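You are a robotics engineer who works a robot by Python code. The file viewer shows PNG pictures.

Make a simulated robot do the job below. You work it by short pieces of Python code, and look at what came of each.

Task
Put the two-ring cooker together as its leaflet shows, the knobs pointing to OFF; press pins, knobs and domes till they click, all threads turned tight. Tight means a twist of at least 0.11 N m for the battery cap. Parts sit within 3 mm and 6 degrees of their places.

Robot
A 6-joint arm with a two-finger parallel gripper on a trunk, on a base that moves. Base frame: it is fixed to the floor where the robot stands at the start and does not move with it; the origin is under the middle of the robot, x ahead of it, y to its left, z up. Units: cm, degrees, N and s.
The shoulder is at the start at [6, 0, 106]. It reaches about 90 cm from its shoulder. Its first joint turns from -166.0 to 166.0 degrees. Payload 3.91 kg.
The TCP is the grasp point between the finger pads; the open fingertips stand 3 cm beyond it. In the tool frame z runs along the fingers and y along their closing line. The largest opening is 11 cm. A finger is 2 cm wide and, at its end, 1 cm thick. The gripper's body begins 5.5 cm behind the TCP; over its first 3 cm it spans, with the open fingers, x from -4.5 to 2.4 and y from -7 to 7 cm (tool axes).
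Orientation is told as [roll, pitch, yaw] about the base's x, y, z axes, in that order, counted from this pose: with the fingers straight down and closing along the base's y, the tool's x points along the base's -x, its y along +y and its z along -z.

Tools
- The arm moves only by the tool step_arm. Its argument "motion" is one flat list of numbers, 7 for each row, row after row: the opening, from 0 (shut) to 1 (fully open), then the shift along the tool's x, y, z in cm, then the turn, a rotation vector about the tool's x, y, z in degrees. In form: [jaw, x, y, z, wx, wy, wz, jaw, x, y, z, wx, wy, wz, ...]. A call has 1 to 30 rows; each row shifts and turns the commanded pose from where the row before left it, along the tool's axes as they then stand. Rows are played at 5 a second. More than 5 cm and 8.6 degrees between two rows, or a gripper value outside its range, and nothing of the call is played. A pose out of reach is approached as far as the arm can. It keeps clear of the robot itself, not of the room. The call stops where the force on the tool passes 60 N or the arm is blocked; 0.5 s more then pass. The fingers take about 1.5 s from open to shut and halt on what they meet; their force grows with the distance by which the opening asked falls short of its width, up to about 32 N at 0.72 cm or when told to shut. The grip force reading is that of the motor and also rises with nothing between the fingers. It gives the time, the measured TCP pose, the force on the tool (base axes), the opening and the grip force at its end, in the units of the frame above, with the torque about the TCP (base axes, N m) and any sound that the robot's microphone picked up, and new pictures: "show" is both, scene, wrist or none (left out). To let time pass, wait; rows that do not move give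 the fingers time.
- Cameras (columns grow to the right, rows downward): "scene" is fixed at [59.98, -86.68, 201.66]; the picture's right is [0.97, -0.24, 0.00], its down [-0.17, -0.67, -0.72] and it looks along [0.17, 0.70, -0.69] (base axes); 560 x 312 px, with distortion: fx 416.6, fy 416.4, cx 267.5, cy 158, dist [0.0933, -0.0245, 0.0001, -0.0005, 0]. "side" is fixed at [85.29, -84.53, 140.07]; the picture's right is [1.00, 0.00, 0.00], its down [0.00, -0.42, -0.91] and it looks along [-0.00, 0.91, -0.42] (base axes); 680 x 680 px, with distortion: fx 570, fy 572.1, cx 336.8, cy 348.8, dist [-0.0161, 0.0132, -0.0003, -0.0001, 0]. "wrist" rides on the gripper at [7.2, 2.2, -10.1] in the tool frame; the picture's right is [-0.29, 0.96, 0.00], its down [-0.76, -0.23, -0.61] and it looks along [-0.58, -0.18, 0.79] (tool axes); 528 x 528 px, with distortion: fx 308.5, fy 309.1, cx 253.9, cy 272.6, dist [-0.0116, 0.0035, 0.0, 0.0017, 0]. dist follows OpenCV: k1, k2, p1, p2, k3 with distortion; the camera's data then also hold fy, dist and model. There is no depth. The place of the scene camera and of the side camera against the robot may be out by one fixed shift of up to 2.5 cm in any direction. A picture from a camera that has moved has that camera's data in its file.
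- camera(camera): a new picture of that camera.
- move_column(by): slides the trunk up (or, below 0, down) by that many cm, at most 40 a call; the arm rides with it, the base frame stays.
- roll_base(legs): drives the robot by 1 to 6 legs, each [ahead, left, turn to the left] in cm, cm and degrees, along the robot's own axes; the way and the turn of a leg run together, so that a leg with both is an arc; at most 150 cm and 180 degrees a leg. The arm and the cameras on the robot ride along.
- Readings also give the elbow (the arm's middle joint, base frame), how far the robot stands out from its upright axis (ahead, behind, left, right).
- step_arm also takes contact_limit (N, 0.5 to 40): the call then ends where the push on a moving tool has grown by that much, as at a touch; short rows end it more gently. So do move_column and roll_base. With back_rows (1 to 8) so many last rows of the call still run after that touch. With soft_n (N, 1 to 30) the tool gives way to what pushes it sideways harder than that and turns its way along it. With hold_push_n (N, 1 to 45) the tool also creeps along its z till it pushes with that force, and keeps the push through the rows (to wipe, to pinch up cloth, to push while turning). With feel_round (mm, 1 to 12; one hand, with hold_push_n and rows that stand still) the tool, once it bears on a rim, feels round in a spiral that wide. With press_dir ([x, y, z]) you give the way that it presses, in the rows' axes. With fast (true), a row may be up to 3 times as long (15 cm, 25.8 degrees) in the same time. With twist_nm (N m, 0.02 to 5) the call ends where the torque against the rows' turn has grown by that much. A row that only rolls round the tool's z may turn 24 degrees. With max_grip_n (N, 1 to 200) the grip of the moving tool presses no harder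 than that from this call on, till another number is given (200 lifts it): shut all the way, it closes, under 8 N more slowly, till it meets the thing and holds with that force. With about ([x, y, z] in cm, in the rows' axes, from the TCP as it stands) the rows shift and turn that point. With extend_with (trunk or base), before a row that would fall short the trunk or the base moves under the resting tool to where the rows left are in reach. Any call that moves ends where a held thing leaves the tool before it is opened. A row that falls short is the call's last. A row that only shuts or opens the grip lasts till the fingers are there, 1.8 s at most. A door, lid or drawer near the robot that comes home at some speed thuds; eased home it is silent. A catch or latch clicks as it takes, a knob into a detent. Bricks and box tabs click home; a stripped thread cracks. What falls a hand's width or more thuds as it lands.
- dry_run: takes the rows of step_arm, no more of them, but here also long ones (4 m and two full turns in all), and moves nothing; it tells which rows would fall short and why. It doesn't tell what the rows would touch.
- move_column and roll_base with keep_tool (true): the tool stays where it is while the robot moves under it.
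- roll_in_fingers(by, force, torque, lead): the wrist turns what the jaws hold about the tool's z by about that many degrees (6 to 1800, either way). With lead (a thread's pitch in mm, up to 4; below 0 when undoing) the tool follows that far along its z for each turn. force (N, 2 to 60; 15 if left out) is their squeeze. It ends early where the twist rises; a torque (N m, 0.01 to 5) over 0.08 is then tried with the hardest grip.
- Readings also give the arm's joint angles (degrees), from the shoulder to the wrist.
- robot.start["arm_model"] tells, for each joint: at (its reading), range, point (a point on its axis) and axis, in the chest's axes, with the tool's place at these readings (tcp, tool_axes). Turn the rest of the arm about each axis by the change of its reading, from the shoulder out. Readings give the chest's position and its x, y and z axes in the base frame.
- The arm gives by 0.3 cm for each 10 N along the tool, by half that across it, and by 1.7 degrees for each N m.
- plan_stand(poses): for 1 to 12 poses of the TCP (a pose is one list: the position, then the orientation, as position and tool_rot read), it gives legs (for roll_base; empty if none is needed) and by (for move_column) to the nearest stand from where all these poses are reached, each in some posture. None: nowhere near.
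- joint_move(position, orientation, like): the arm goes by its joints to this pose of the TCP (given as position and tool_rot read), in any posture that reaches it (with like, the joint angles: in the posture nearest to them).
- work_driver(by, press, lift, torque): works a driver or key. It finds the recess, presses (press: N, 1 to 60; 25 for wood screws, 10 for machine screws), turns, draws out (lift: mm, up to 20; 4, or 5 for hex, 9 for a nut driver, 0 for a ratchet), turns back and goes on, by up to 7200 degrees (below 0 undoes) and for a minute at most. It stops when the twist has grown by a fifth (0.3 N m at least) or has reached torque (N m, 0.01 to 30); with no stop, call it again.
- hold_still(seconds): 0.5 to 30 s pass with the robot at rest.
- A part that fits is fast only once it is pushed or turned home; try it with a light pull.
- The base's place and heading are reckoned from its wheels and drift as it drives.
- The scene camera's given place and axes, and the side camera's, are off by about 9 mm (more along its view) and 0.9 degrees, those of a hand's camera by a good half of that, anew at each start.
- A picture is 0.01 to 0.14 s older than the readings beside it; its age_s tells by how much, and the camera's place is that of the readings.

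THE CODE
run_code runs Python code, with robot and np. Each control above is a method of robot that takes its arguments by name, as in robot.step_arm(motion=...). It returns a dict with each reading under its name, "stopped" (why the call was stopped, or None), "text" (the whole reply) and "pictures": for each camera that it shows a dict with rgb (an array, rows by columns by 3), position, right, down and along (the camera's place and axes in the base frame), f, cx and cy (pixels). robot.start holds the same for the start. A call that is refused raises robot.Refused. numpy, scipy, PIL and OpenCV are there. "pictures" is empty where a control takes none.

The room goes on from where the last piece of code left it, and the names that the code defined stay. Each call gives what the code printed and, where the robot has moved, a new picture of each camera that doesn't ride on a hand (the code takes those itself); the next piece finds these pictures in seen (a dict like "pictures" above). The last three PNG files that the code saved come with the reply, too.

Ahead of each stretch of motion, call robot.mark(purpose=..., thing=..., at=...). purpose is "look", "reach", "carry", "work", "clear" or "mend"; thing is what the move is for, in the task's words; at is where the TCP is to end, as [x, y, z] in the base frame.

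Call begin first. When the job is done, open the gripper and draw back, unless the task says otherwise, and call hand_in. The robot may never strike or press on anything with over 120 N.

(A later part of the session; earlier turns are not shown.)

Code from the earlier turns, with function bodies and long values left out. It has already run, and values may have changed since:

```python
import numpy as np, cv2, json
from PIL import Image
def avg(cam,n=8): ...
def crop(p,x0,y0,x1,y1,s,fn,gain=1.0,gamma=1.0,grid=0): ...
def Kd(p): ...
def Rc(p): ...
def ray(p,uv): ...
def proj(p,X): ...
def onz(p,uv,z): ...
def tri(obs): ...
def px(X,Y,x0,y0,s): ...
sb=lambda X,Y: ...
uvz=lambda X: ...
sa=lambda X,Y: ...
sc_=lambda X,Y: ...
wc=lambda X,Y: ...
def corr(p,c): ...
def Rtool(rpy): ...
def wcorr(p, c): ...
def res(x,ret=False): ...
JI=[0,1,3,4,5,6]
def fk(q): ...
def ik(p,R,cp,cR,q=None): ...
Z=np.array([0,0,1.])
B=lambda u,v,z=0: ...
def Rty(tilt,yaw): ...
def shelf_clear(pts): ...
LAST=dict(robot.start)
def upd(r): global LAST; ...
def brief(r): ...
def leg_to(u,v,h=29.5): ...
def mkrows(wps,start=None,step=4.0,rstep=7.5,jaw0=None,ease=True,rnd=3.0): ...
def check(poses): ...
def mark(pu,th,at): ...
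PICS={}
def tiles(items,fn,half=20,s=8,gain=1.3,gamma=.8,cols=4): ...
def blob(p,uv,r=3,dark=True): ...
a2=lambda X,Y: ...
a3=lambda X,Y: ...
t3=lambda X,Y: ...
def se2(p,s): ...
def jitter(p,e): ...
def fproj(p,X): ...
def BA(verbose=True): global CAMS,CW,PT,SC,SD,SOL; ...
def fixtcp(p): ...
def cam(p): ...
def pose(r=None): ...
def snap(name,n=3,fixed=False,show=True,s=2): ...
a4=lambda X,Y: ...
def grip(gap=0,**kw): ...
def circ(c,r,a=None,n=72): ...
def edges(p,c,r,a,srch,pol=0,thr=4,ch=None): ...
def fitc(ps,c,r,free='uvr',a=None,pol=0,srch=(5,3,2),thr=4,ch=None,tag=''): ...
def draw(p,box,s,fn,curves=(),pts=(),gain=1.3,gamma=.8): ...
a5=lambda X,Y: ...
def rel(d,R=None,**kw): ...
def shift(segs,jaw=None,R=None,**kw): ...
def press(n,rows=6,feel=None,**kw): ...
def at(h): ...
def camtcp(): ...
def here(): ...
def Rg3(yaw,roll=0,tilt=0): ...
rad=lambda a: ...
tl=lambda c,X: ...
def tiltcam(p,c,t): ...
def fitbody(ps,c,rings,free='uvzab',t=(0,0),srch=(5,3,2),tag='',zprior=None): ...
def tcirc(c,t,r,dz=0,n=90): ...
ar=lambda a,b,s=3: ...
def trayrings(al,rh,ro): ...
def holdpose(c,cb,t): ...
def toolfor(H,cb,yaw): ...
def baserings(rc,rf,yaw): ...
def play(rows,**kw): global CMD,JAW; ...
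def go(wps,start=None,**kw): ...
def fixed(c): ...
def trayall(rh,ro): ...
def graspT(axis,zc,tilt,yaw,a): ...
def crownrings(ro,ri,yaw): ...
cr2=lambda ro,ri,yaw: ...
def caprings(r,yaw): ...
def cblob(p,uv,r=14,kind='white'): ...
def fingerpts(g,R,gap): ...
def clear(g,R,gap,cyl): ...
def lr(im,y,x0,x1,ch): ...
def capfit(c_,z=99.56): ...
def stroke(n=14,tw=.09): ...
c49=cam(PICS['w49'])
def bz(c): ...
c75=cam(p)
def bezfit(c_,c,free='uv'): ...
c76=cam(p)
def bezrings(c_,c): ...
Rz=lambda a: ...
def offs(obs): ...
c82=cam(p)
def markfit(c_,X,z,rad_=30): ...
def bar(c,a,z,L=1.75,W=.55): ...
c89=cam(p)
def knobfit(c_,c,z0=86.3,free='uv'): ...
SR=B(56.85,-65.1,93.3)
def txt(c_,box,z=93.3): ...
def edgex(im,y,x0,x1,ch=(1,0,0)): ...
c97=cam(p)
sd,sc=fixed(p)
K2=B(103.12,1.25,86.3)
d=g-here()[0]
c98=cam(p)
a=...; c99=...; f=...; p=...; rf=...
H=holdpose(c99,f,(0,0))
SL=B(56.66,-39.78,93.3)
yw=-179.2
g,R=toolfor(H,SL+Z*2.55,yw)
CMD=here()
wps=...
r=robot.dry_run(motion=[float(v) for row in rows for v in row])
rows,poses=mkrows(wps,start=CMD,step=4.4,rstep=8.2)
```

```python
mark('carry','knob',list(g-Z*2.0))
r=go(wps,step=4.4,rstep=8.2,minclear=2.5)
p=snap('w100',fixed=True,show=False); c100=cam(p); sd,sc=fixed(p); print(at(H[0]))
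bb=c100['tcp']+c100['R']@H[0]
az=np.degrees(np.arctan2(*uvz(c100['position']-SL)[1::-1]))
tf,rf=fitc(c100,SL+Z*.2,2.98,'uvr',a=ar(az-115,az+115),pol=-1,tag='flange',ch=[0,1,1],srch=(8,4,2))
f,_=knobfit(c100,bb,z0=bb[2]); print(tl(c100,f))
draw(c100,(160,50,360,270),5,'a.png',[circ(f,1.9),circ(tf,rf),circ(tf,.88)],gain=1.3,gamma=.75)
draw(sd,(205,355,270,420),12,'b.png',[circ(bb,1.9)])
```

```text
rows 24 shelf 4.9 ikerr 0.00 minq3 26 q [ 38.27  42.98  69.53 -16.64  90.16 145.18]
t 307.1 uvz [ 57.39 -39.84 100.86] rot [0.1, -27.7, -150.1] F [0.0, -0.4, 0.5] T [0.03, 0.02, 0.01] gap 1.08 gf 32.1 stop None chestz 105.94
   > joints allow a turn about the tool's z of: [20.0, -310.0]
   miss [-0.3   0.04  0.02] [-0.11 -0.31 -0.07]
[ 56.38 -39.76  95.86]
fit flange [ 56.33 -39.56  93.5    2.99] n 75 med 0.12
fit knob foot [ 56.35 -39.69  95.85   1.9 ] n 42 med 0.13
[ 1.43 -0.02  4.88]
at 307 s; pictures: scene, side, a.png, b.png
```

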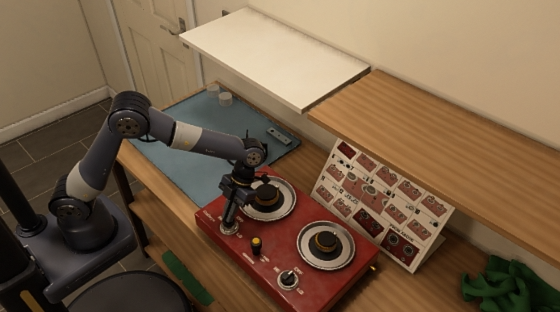

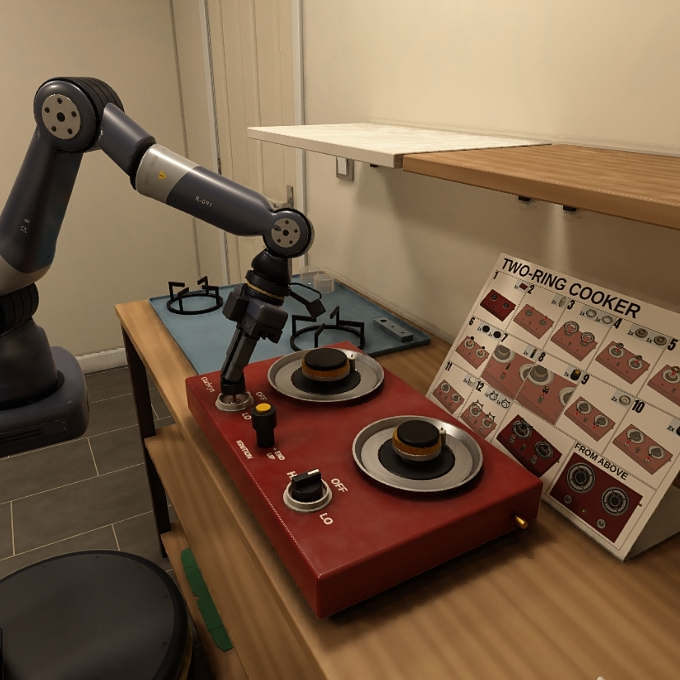

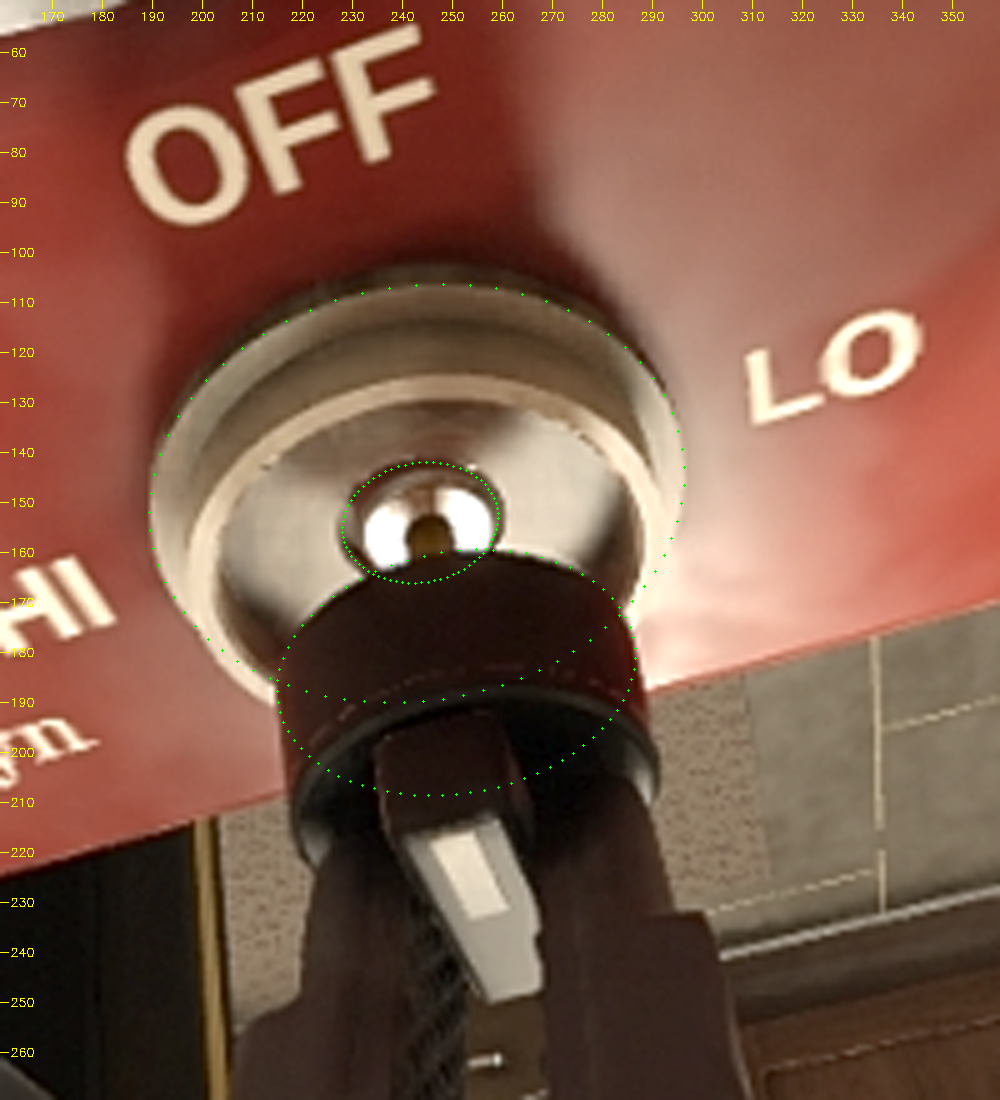

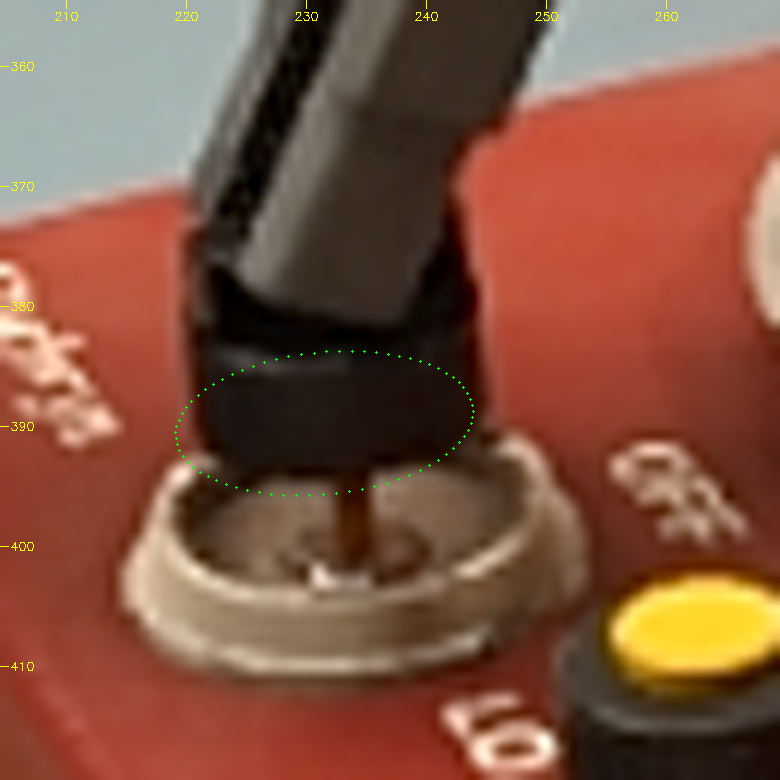

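```python
ims=sd['rgb'].astype(float)
xs=[(edgex(ims,y,216,224)+edgex(ims,y,241,249))/2 for y in range(381,389)]; print(np.round(xs,2))
print([round(lr(ims,y,229,240,[0,1,1])[0],2) for y in(395,396,397,398)])
d=offs([(c100,f,0,(245.5,157),93.75),(sd,(np.mean(xs),384.5),96.75,(234.0,397),94.5)])
```

```text
[232.28 232.17 232.29 232.26 232.42 232.55 232.64 232.79]
[np.float64(232.85), np.float64(233.91), np.float64(233.85), np.float64(234.73)]
  held [ 56.35 -39.69  95.85] target [ 56.37 -39.65  93.75] across -0.05 along -0.01
  held [ 56.53 -39.77  96.75] target [ 56.62 -39.76  94.5 ] across -0.08 along 0.04
  shift [0.09 0.04 0.  ]
at 307 s; pictures: none, as the robot has not moved
```

```python
r=shift([(B(.08,.04,-.45),1),(B(0,0,-1.7),9)],contact_limit=4); print(at(H[0]))
mark('work','knob',list(here()[0]*[1,1,0]+Z*98.9))
r=press(24,rows=6,feel=3)
p=snap('w101',fixed=True,show=False); c101=cam(p); sd,sc=fixed(p); print(at(H[0]))
bb=c101['tcp']+c101['R']@H[0]
draw(c101,(180,100,330,270),6,'a.png',[circ(bb,1.9)],gain=1.3,gamma=.75)
draw(sd,(205,355,270,420),12,'b.png',[circ(bb,1.9)])
```

```text
t 308.8 uvz [ 57.62 -39.58 100.03] rot [0.1, -27.7, -150.1] F [-0.6, -0.9, -0.1] T [-0.05, -0.05, 0.01] gap 1.08 gf 31.9 stop stopped in row 6: the force on the tool changed by as much as was asked; the commanded pose now lies on the row's line, as far along as the tool got chestz 105.94
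   > joints allow a turn about the tool's z of: [20.0, -310.0]
   > stopped in row 6: the force on the tool changed by as much as was asked; the commanded pose now lies on the row's line, as far along as the tool got
[ 56.59 -39.59  95.03]
t 311.6 uvz [ 57.61 -39.78  98.72] rot [0.1, -29.3, -150.0] F [-2.2, -0.9, 1.9] T [0.03, -0.02, 0.01] gap 1.08 gf 32.3 stop stopped in row 6: it sank and bears again, or is held from two sides; the commanded pose is now the measured one chestz 105.9
   > mean force: [-0.33, -1.26, 8.95]
   > joints allow a turn about the tool's z of: [20.0, -310.0]
   > the tool went since the first touch: [0.07, -0.06, -1.19]
   > heard: snap
   > stopped in row 6: it sank and bears again, or is held from two sides; the commanded pose is now the measured one
[ 56.41 -39.77  93.76]
at 312 s; pictures: scene, side, a.png, b.png
```

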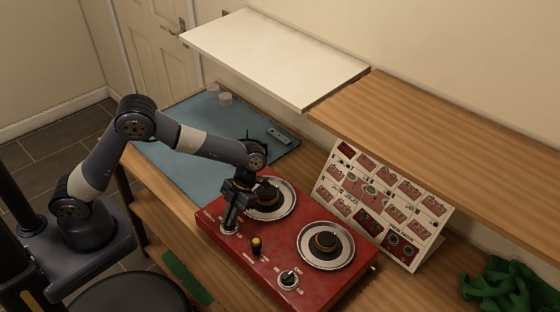

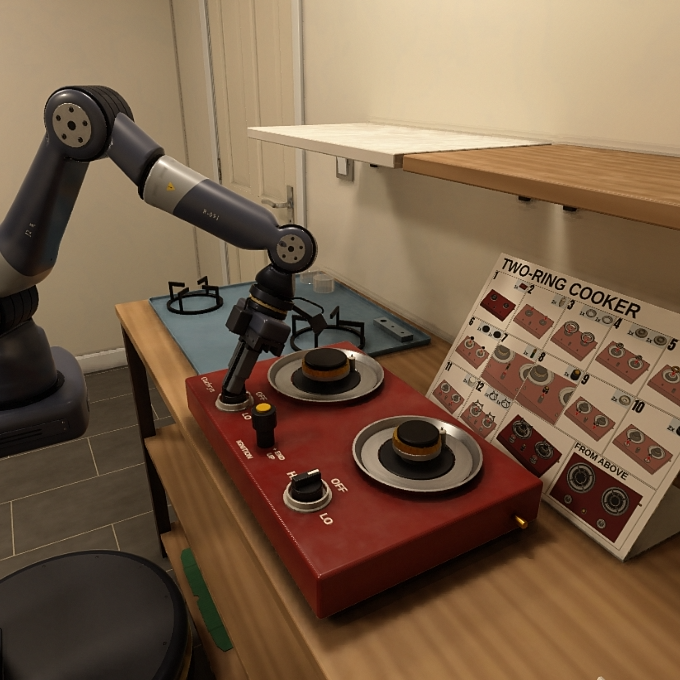

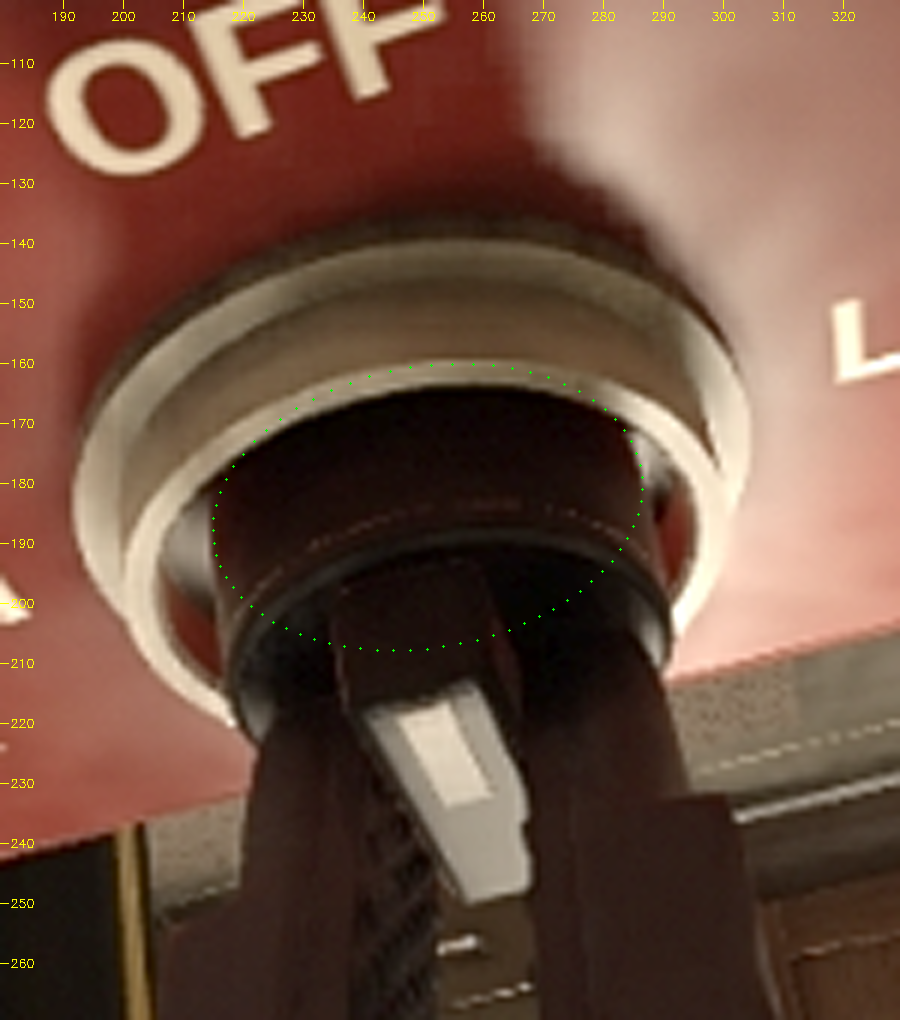

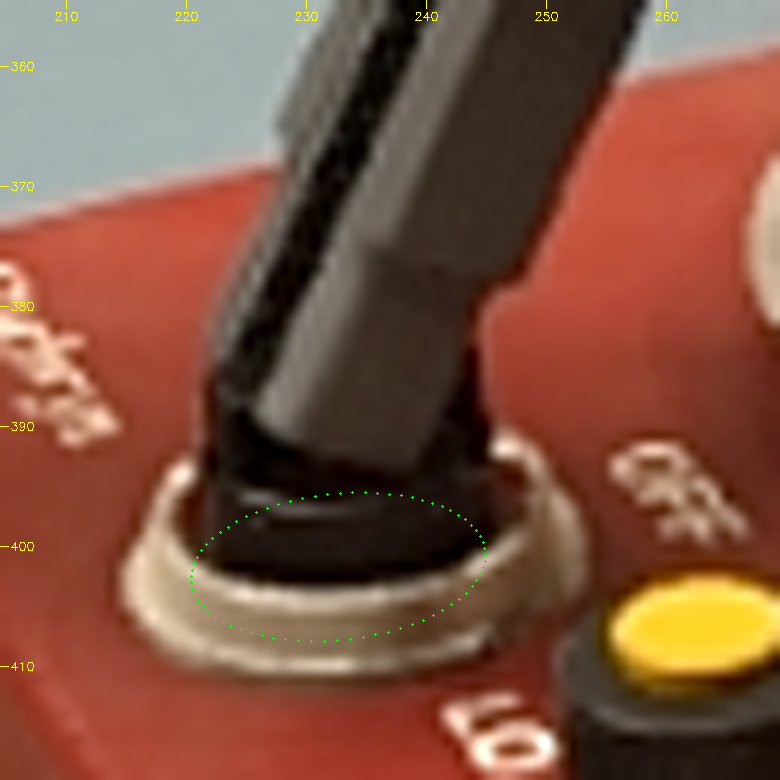

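```python
r=shift([(B(0,0,.22),2),(B(0,0,0),2)]); print(at(H[0]))
mf=r.get('mean force')
if mf[2]<-1.0:
    mark('clear','knob',list(here()[0]+Z*3))
    r=grip(3.0)
p=snap('w102',show=False); c102=cam(p)
draw(c102,(160,80,360,270),5,'a.png',[],gain=1.3,gamma=.75)
crop(c49,290,120,528,290,5,'b.png',1.2,1,10)
crop(c75,180,240,420,340,5,'c.png',1.2,1,10)
```

```text
t 312.5 uvz [ 57.61 -39.78  98.72] rot [0.0, -29.2, -150.0] F [-2.7, 0.9, -4.8] T [0.03, 0.01, 0.0] gap 1.08 gf 32.1 stop None chestz 105.94
   > mean force: [-2.36, -0.25, -4.39]
   > joints allow a turn about the tool's z of: [20.0, -310.0]
[ 56.42 -39.77  93.76]
t 313.9 uvz [ 57.54 -39.82  98.77] rot [0.1, -29.2, -150.0] F [-0.1, 0.8, 0.9] T [0.02, -0.02, -0.02] gap 2.98 gf 0.1 stop None chestz 105.95
   > mean force: [0.24, 0.07, -0.94]
   > joints allow a turn about the tool's z of: [20.0, -310.0]
at 314 s; pictures: scene, side, a.png, b.png, c.png
```

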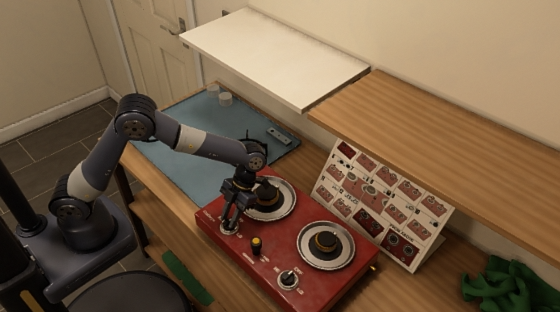

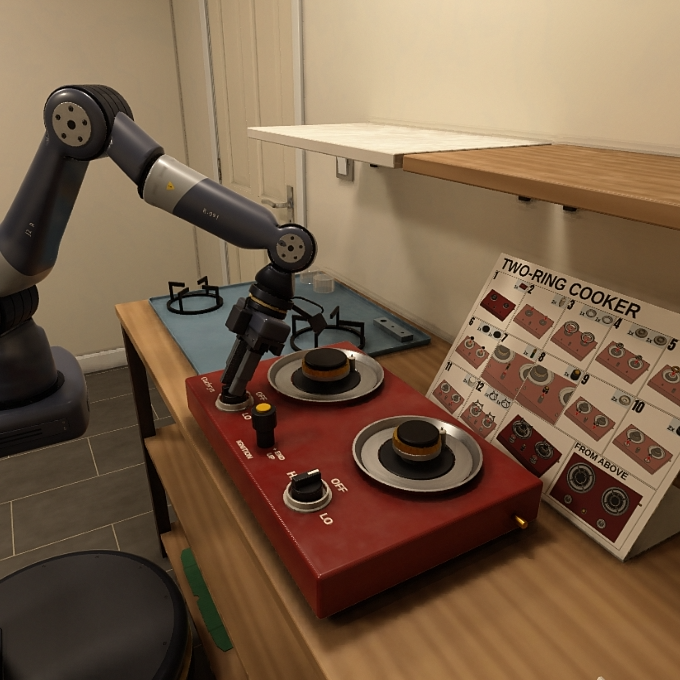

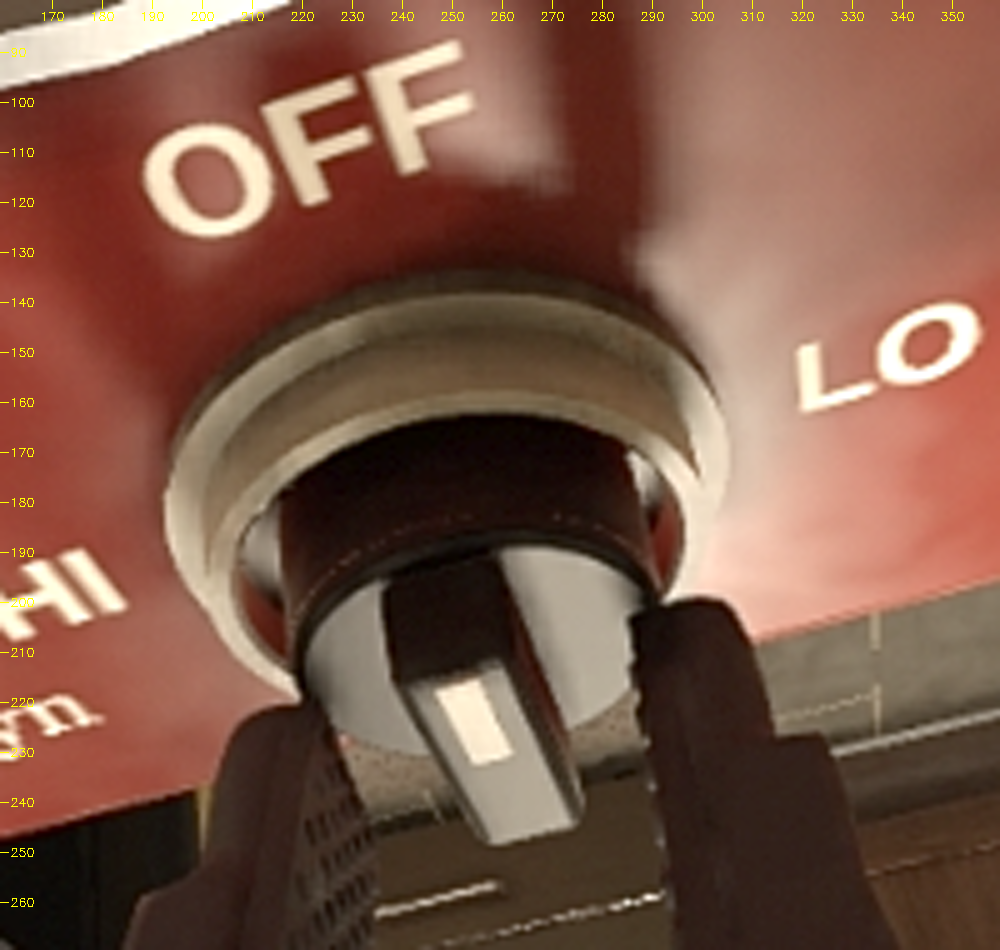

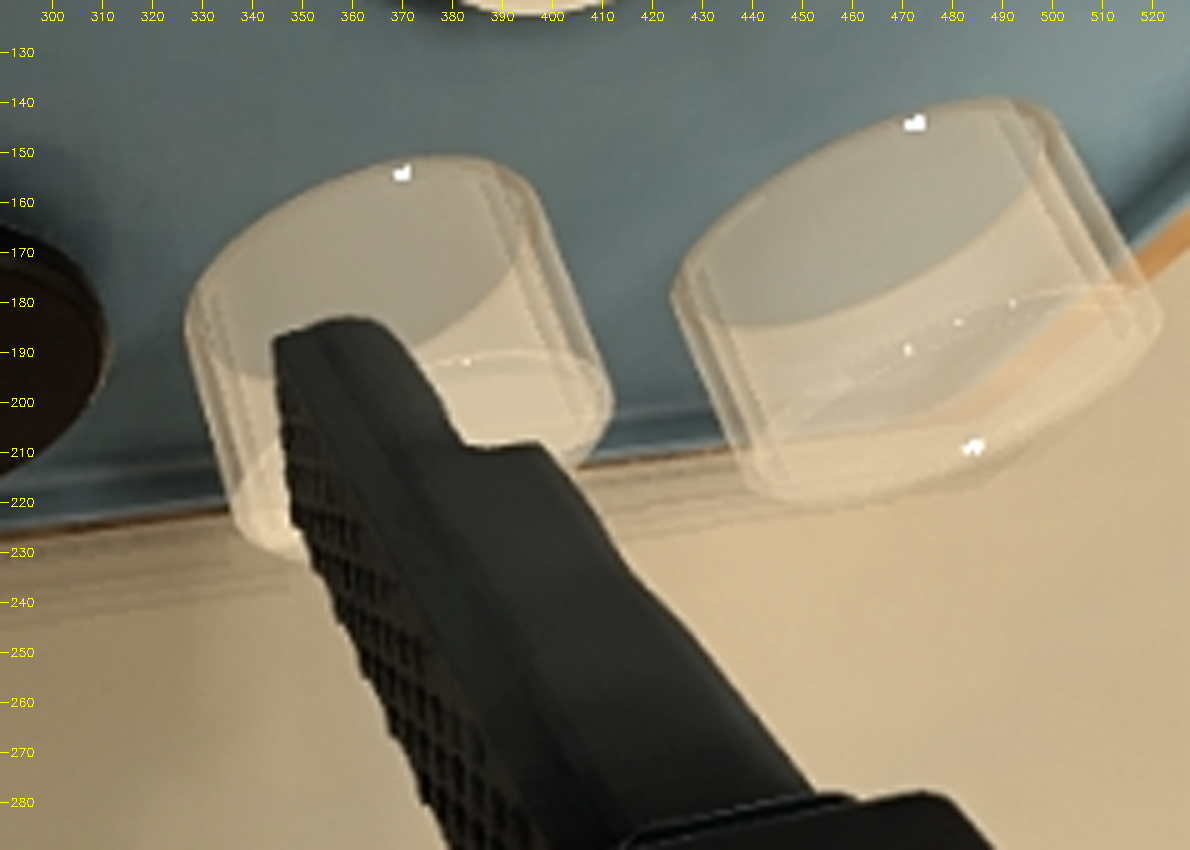

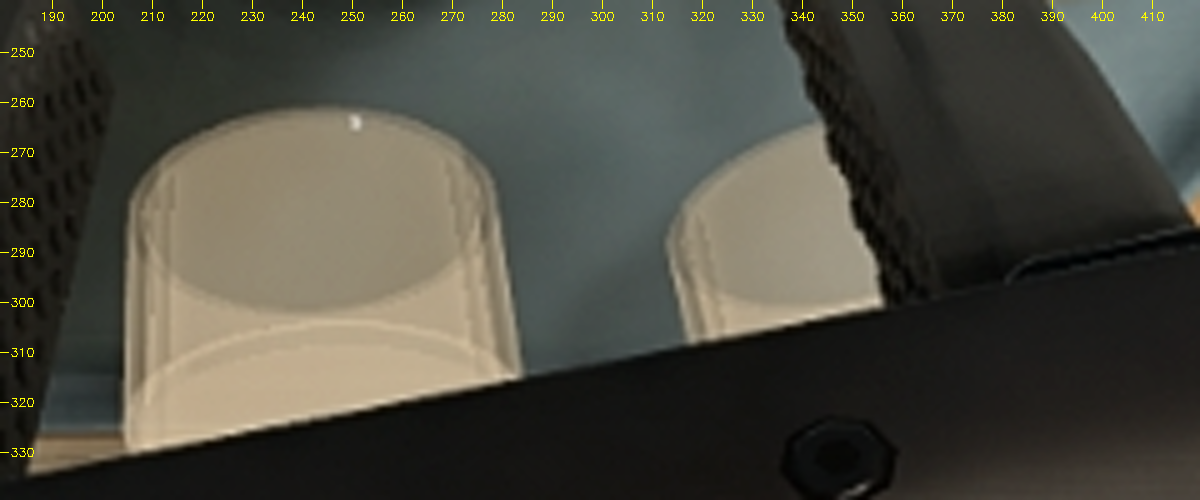

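```python
D1,rd=fitc([c75,c76,c49,c82],B(103.3,19.5,86.3),3.0,'uvr',a=ar(125,275),pol=-1,tag='dome1 foot',ch=[1,0,-.3])
D2,rd2=fitc([c49],B(103.3,28.5,86.3),2.95,'uvr',a=ar(135,280),pol=-1,tag='dome2 foot',ch=[1,0,-.3])
for c_ in(c75,c49): fitc(c_,D1,rd,'uv',a=ar(125,275),pol=-1,ch=[1,0,-.3])
draw(c49,(290,120,528,290),5,'b.png',[circ(D1,rd),circ(D2,rd),circ(D1+Z*3.8,rd),circ(D2+Z*3.8,rd)],gain=1.2,gamma=1)
def camz(g,R): return uvz(g+R@np.array([7.2,2.2,-10.1]))
for D,ts,yw in((B(103.2,19.5,0),(35,37,39),19),(B(103.2,28.5,0),(45,47,49),25)):
    for t in ts:
        g,R=graspT(D,88.1,t,yw,.4); print(t,check([(g,R)]),camz(g,R))
for S,t,yws in((SL,37,(-10,-25,-45)),(SR,47,(-20,-35,-50))):
    for yw in yws:
        g,R=graspT(S,95.35,t,yw,.4); g2,R2=graspT(S,99.3,t,yw,.4); q=np.array([40,30,90,0,30,0.])
        cp=np.array(LAST['chest position']);cR=np.array(LAST['chest axes']).T
        print(t,yw,ik(g,R,cp,cR,q)[:2],ik(g2,R2,cp,cR,q)[:2],camz(g,R))
```

```text
fit dome1 foot [103.23  19.56  86.3    3.  ] n 157 med 0.47
fit dome2 foot [103.33  28.63  86.3    3.01] n 49 med 0.09
fit  [102.94  19.38  86.3    3.  ] n 49 med 0.2
fit  [103.29  19.55  86.3    3.  ] n 50 med 0.13
35 (np.float64(12.722697925779094), np.float64(7.953889645022687), np.float64(2.000000000002157), array([-21.48,  87.48,   2.  , 164.  , -57.39, 172.  ])) [90.17 17.34 95.25]
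37 (np.float64(12.90090256294759), np.float64(8.043745407134386), np.float64(2.0000000000014184), array([-21.44,  87.66,   2.  , 164.  , -56.19, 172.  ])) [89.94 17.26 94.81]
39 (np.float64(13.092957617837502), np.float64(8.166242467659513), np.float64(2.0000000000023666), array([-21.39,  87.85,   2.  , 164.  , -54.95, 172.  ])) [89.73 17.19 94.35]
45 (np.float64(15.002870757330033), np.float64(8.123063299104622), np.float64(2.0000000000002385), array([-26.62,  89.51,   2.  , 164.  , -44.98, 172.  ])) [89.51 24.55 92.95]
47 (np.float64(15.297063600460831), np.float64(8.195657808182505), np.float64(2.0000000000549862), array([-26.56,  89.8 ,   2.  , 164.  , -43.47, 172.  ])) [89.37 24.48 92.47]
49 (np.float64(15.613765758376172), np.float64(8.293680700230436), np.float64(2.0000000002318354), array([-26.48,  90.11,   2.  , 164.  , -41.89, 172.  ])) [89.24 24.42 91.98]
37 -10 (array([ 60.16,  24.45, 109.87,  56.98,  33.03, -95.2 ]), np.float64(1.4899907588828082e-14)) (array([ 60.16,  19.39, 107.63,  48.72,  37.45, -85.11]), np.float64(2.4525087934106583e-14)) [ 43.98 -35.31 102.06]
37 -25 (array([ 55.36,  21.74, 114.02,  58.61,  20.38, -81.35]), np.float64(3.442597322936126e-14)) (array([ 55.36,  16.35, 111.69,  44.19,  25.24, -65.74]), np.float64(6.821715334203972e-12)) [ 45.57 -32.18 102.06]
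37 -45 (array([ 46.92,  20.22, 116.29,   6.17,   6.49,  -7.08]), np.float64(1.913798862345613e-14)) (array([ 46.92,  14.63, 113.89,   2.78,  14.45,  -3.64]), np.float64(5.228217183926075e-14)) [ 48.83 -28.84 102.06]
47 -20 (array([ 74.19,  50.27,  69.77,  57.69,  44.04, -91.26]), np.float64(3.268177605237771e-14)) (array([ 74.19,  46.85,  68.26,  53.68,  46.83, -85.54]), np.float64(3.575133580583425e-14)) [ 44.22 -58.16  99.72]
47 -35 (array([ 70.7 ,  46.38,  77.31,  60.8 ,  28.7 , -82.98]), np.float64(1.3686656185437071e-14)) (array([ 70.71,  42.7 ,  75.82,  53.32,  31.51, -74.34]), np.float64(3.452597033314094e-14)) [ 46.45 -55.13  99.72]
47 -50 (array([ 66.08,  44.11,  81.65,  54.05,  13.83, -63.84]), np.float64(3.6371107070713607e-12)) (array([ 66.09,  40.27,  80.16,  40.1 ,  17.48, -49.36]), np.float64(3.355376197362634e-14)) [ 49.38 -52.78  99.72]
at 314 s; pictures: b.png
```

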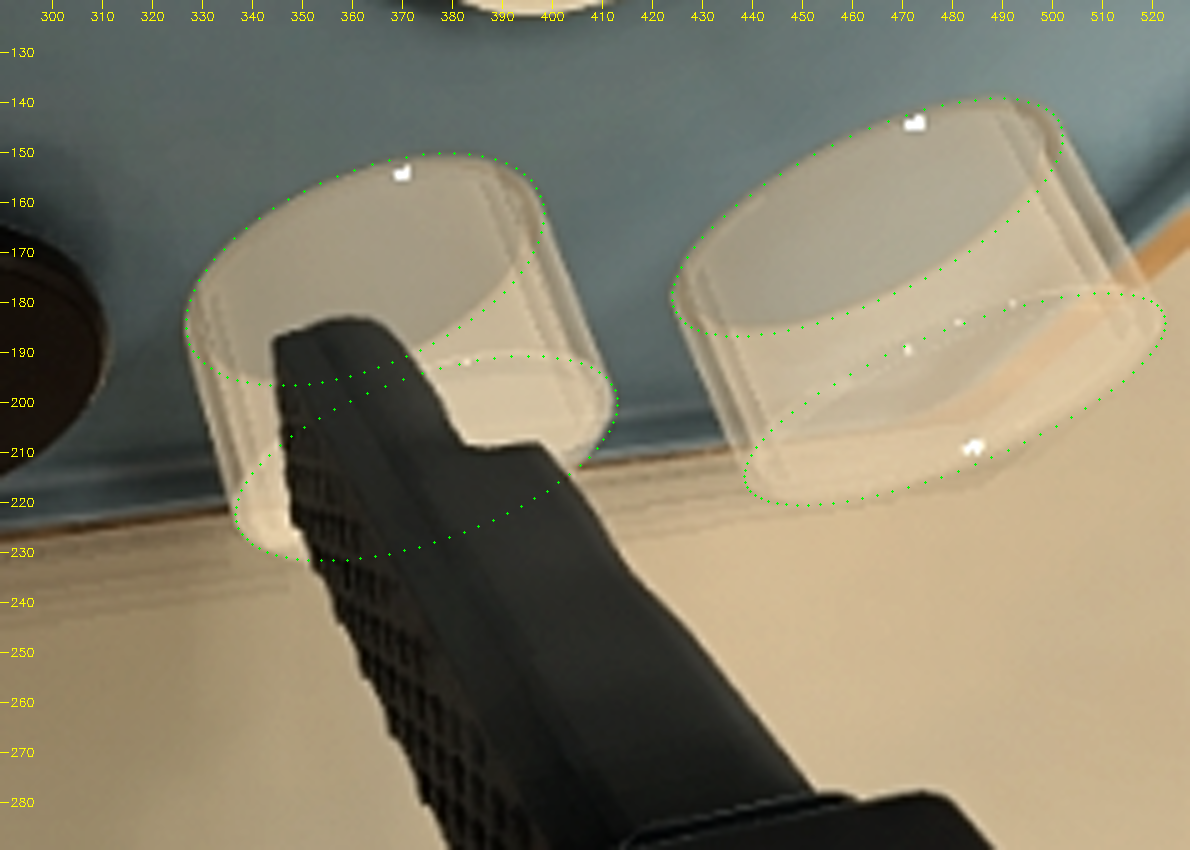

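```python
def qpath(wps,start,q=None,**kw):
    rows,poses=mkrows(wps,start=start,**kw); cp=np.array(LAST['chest position']);cR=np.array(LAST['chest axes']).T
    q=np.array(LAST['joint angles'])[JI] if q is None else q; out=[]
    for p_,R_ in poses:
        q,e,pts=ik(p_,R_,cp,cR,q); out.append(np.r_[uvz(p_),q,e,shelf_clear(pts)])
    return np.array(out)
cp=np.array(LAST['chest position']);cR=np.array(LAST['chest axes']).T; q0=np.array([-20,70,30,0,45,0.])
for D,ts,yw in((B(103.2,19.5,0),(35,37,39),19),(B(103.3,28.6,0),(45,47,49),25)):
    for t in ts:
        g,R=graspT(D,88.1,t,yw,.4); print(t,ik(g,R,cp,cR,q0)[:2])
g,R=graspT(B(103.3,28.6,0),88.1,48,25,.4); g2,R2=graspT(SR,99.3,48,-25,.4)
print(qpath([(g+B(-2,-1,4),R,0),(B(80,5,101),Rg3(22,0,48),0),(B(66,-35,106),Rg3(-2,0,48),0),(g2+B(2,4,3),R2,0),(g2,R2,0)],(g,R),q=ik(g,R,cp,cR,q0)[0],step=4.4).round(0))
for k in PICS:
    try:
        q_=cam(PICS[k]); out=[]
        for X in(B(68.2,25,89),B(87.5,-14,89)):
            d=(X-q_['position'])@q_['along']; q=fproj(q_,X)[0]
            out.append((round(float(d),1),q.round().tolist()) if d>0 and 0<q[0]<528 and 0<q[1]<330 else None)
        if any(out): print(k,out)
    except Exception as e: pass
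```

```text
35 (array([-18.77,  83.47,  10.26,  -0.44,  51.27,   0.67]), np.float64(4.381994307341376e-11))
37 (array([-18.77,  81.1 ,  15.97,  -0.5 ,  45.93,   0.73]), np.float64(4.252816047241252e-13))
39 (array([-18.78,  79.31,  20.52,  -0.57,  41.17,   0.81]), np.float64(5.937124986735511e-11))
45 (array([-24.44,  86.9 ,   7.44,  -0.26,  40.66,   0.3 ]), np.float64(5.210456374109526e-13))
47 (array([-24.44,  84.73,  12.96,  -0.3 ,  35.31,   0.34]), np.float64(4.851107784765064e-10))
49 (array([-24.44,  83.19,  17.22,  -0.35,  30.59,   0.39]), np.float64(2.1012669730785558e-14))
[[101.  27.  93. -24.  79.  22.  -0.  31.   0.   0.  12.]
 [ 98.  25.  95. -24.  70.  36.   0.  26.  -1.   0.  10.]
 [ 95.  22.  96. -22.  62.  50.   3.  19.  -4.   0.   9.]
 [ 92.  19.  97. -21.  56.  62.   8.  15.  -9.   0.   9.]
 [ 90.  16.  98. -19.  50.  72.  16.  11. -19.   0.  10.]
 [ 87.  13.  99. -16.  44.  80.  30.   9. -34.   0.  11.]
 [ 84.   9. 100. -14.  39.  88.  49.   8. -54.   0.  12.]
 [ 81.   6. 101. -11.  34.  95.  66.   9. -73.   0.  13.]
 [ 79.   2. 101.  -7.  30. 100.  74.  10. -83.   0.  14.]
 [ 78.  -2. 102.  -2.  27. 103.  78.  12. -89.   0.  15.]
 [ 76.  -6. 102.   4.  25. 106.  79.  14. -91.   0.  17.]
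 [ 75. -10. 103.  10.  23. 108.  78.  17. -93.   0.  18.]
 [ 73. -14. 103.  16.  21. 109.  76.  19. -93.   0.  19.]
 [ 72. -18. 104.  22.  20. 110.  74.  23. -93.   0.  20.]
 [ 70. -22. 104.  29.  19. 109.  71.  26. -93.   0.  22.]
 [ 69. -26. 105.  35.  19. 108.  69.  29. -93.   0.  23.]
 [ 68. -30. 105.  41.  20. 106.  66.  32. -93.   0.  24.]
 [ 66. -34. 106.  47.  21. 103.  64.  35. -92.   0.  25.]
 [ 65. -39. 106.  52.  23. 101.  63.  37. -92.   0.  27.]
 [ 63. -43. 106.  56.  25.  97.  62.  37. -91.   0.  28.]
 [ 62. -47. 106.  60.  28.  94.  61.  38. -90.   0.  29.]
 [ 60. -51. 105.  63.  31.  89.  59.  38. -88.   0.  31.]
 [ 59. -55. 105.  66.  34.  85.  58.  39. -85.   0.  32.]
 [ 57. -59. 105.  69.  38.  79.  56.  39. -82.   0.  33.]
 [ 56. -63. 103.  72.  43.  74.  56.  40. -83.   0.  35.]
 [ 55. -64. 102.  73.  45.  72.  56.  41. -85.   0.  36.]]
w1 [None, (51.4, [301.0, 292.0])]
w0 [None, (55.2, [457.0, 319.0])]
w2 [None, (22.9, [308.0, 96.0])]
w14 [None, (38.2, [132.0, 300.0])]
w15 [None, (37.1, [131.0, 306.0])]
w16 [None, (36.4, [125.0, 310.0])]
w17 [None, (36.3, [128.0, 313.0])]
w18 [None, (37.2, [140.0, 301.0])]
w28 [None, (22.9, [63.0, 251.0])]
w89 [None, (21.2, [50.0, 295.0])]
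w90 [None, (18.8, [20.0, 311.0])]
w91 [None, (18.7, [19.0, 311.0])]
at 314 s; pictures: none, as the robot has not moved
```

```python
c2=cam(PICS['w2']); c28=cam(PICS['w28'])
crop(c2,130,0,480,260,3,'a.png',1.4,.7,20)
sd=fixed(PICS['w97'])[0]
a=crop(sd,155,265,235,325,8,'b.png',1.3,.8,10); b=crop(sd,285,300,375,360,8,'b.png',1.3,.8,10)
Image.fromarray(np.hstack([a,b])).save('b.png')
crop(c89,0,160,200,400,4,'c.png',1.4,.7,10)
```

```text
at 314 s; pictures: a.png, b.png, c.png
```

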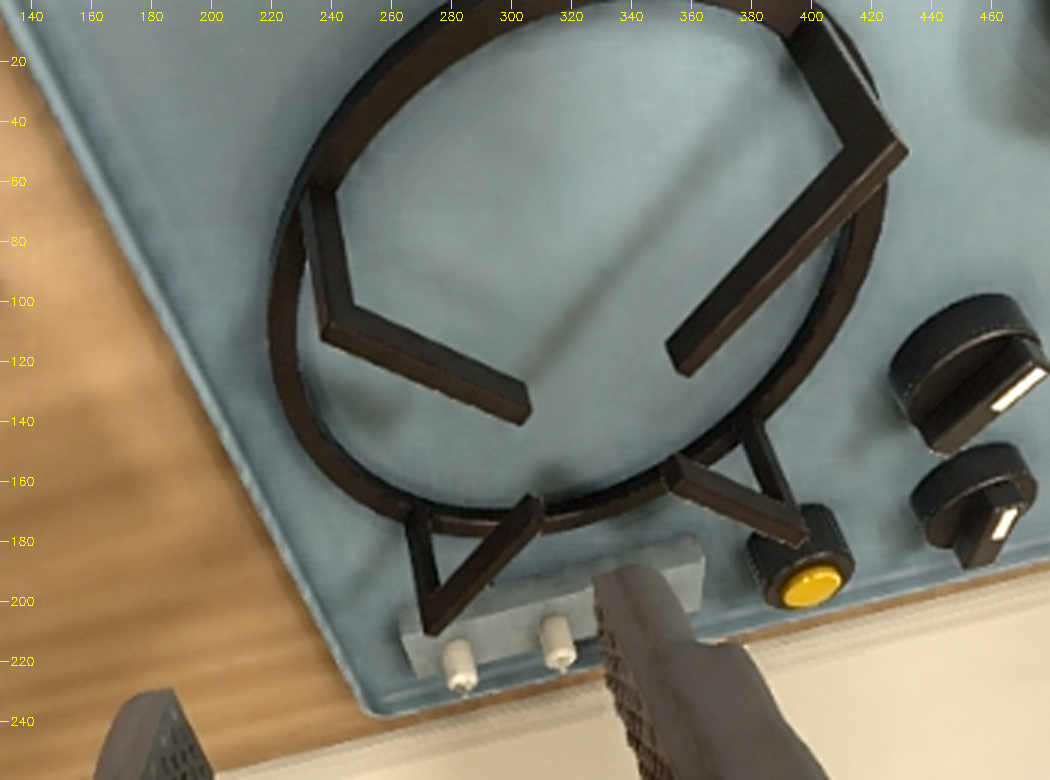

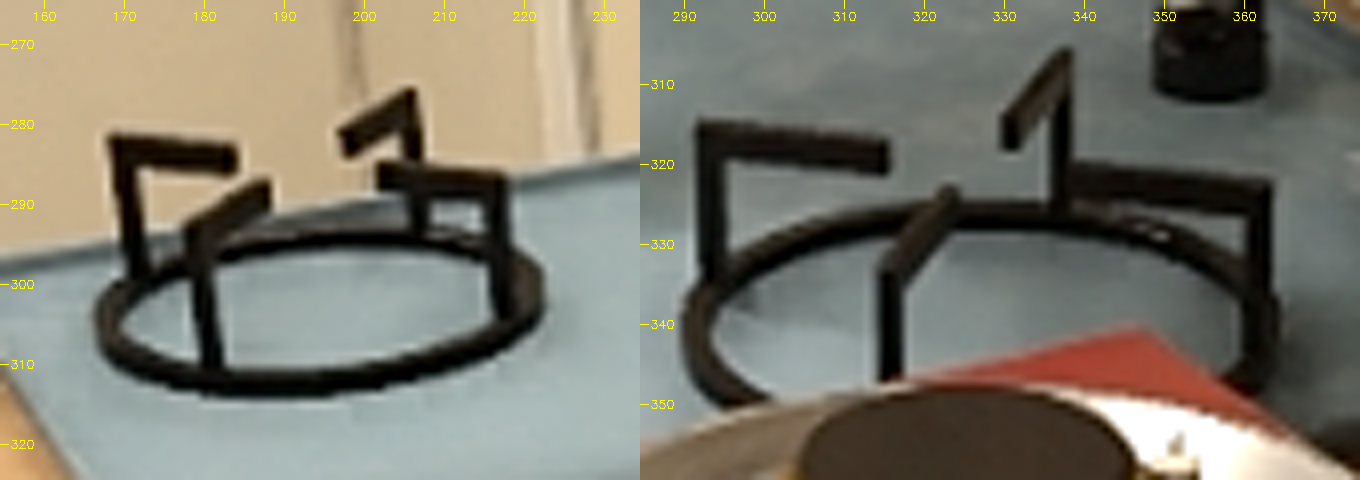

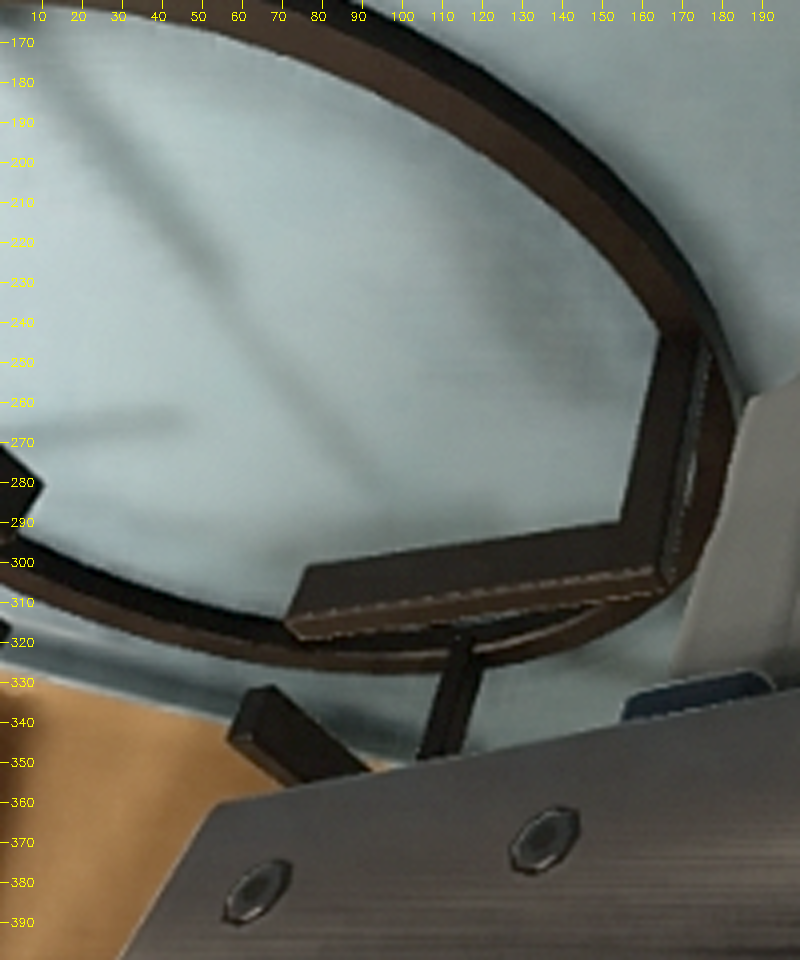

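```python
D1=B(103.1,19.48,86.3); D2=B(103.25,28.55,86.3)
g,R=graspT(D1,88.0,39.5,19,.35); print(uvz(g),clear(g,R,7.3,[(D2,3.0,90.1)]))
pre=g-R[:,2]*3.2-rad(19)*.5
CMD=here()
wps=[(CMD[0]+B(.3,.2,2.8),None,3.0),(B(63,-22,102),Rg3(-128,0,29),4),(B(78,2,99),Rg3(-55,0,31),6),(B(92,14,95.6),Rg3(3,0,37),7.3),(pre,R,7.3)]
Q=qpath(wps,CMD,step=4.4,rstep=8.3,rnd=2); print(Q.round(0))
```

```text
[101.67  18.99  90.93] ([1.25], None)
[[ 58. -40. 101.  38.  43.  69. -17.  91. 146.   0.  10.]
 [ 59. -37. 102.  34.  41.  73. -19.  90. 143.   0.   9.]
 [ 59. -34. 102.  30.  38.  77. -20.  87. 140.   0.   8.]
 [ 60. -32. 102.  25.  36.  80. -21.  85. 138.   0.   8.]
 [ 61. -29. 102.  20.  34.  83. -23.  83. 135.   0.   8.]
 [ 62. -26. 102.  16.  33.  85. -24.  80. 133.   0.   8.]
 [ 63. -23. 102.  11.  31.  88. -25.  79. 130.   0.   8.]
 [ 64. -20. 102.   6.  31.  88. -26.  77. 128.   0.   8.]
 [ 66. -18. 101.   2.  32.  88. -28.  75. 125.   0.   8.]
 [ 67. -15. 101.  -2.  32.  87. -29.  73. 122.   0.   8.]
 [ 69. -12. 101.  -6.  33.  87. -30.  71. 119.   0.   8.]
 [ 71. -10. 100. -10.  35.  85. -32.  69. 115.   0.   8.]
 [ 72.  -7. 100. -13.  36.  84. -33.  67. 111.   0.   8.]
 [ 74.  -4. 100. -16.  37.  82. -34.  65. 107.   0.   8.]
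 [ 76.  -2.  99. -18.  39.  80. -35.  63. 102.   0.   8.]
 [ 77.   1.  99. -20.  41.  78. -36.  60.  97.   0.   8.]
 [ 79.   3.  99. -22.  42.  76. -37.  57.  92.   0.   8.]
 [ 81.   5.  98. -22.  44.  74. -37.  52.  86.   0.   8.]
 [ 83.   6.  98. -22.  46.  72. -37.  48.  79.   0.   8.]
 [ 85.   8.  97. -22.  48.  70. -37.  44.  72.   0.   8.]
 [ 87.  10.  97. -22.  50.  67. -35.  39.  63.   0.   8.]
 [ 89.  11.  96. -22.  52.  64. -31.  36.  52.   0.   8.]
 [ 91.  13.  96. -21.  55.  60. -25.  33.  40.   0.   8.]
 [ 94.  15.  95. -20.  60.  53. -16.  32.  25.   0.   8.]
 [ 97.  17.  94. -19.  67.  42.  -6.  33.   9.   0.   8.]
 [ 99.  18.  93. -19.  71.  34.  -1.  36.   1.   0.   9.]]
at 314 s; pictures: none, as the robot has not moved
```

```python
mark('reach','dome',list(g))
r=go(wps,step=4.4,rstep=8.3,rnd=2)
p=snap('w103',fixed=True,show=False); c103=cam(p); sd,sc=fixed(p)
def domefit(c_,c,z0=86.3,free='uv',ch=[1,0,-.3],pol=-1,w=80):
    az=np.degrees(np.arctan2(*uvz(c_['position']-c)[1::-1]))
    return fitc(c_,c*[1,1,0]+Z*z0,3.0,free,a=ar(az-w,az+w),pol=pol,tag='dome foot',srch=(7,3,2),ch=ch)
f,rf=domefit(c103,D1,free='uvr')
draw(c103,(150,90,400,290),4,'a.png',[circ(f,rf),circ(f+Z*3.8,rf)],gain=1.1,gamma=1)
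draw(sd,(205,360,280,420),11,'b.png',[])
```

```text
rows 26 shelf 7.8 ikerr 0.00 minq3 34 q [-18.82  70.74  34.24  -0.69  35.51   0.96]
t 320.2 uvz [99.31 17.97 93.48] rot [0.0, -39.6, 48.7] F [1.0, -0.2, -0.2] T [0.04, -0.02, 0.0] gap 7.36 gf 0.0 stop None chestz 105.92
   > joints allow a turn about the tool's z of: [170.0, -170.0]
   miss [ 0.11 -0.19  0.13] [ 0.03 -0.07  0.19]
fit dome foot [103.13  19.38  86.3    2.97] n 52 med 0.1
at 320 s; pictures: scene, side, a.png, b.png
```

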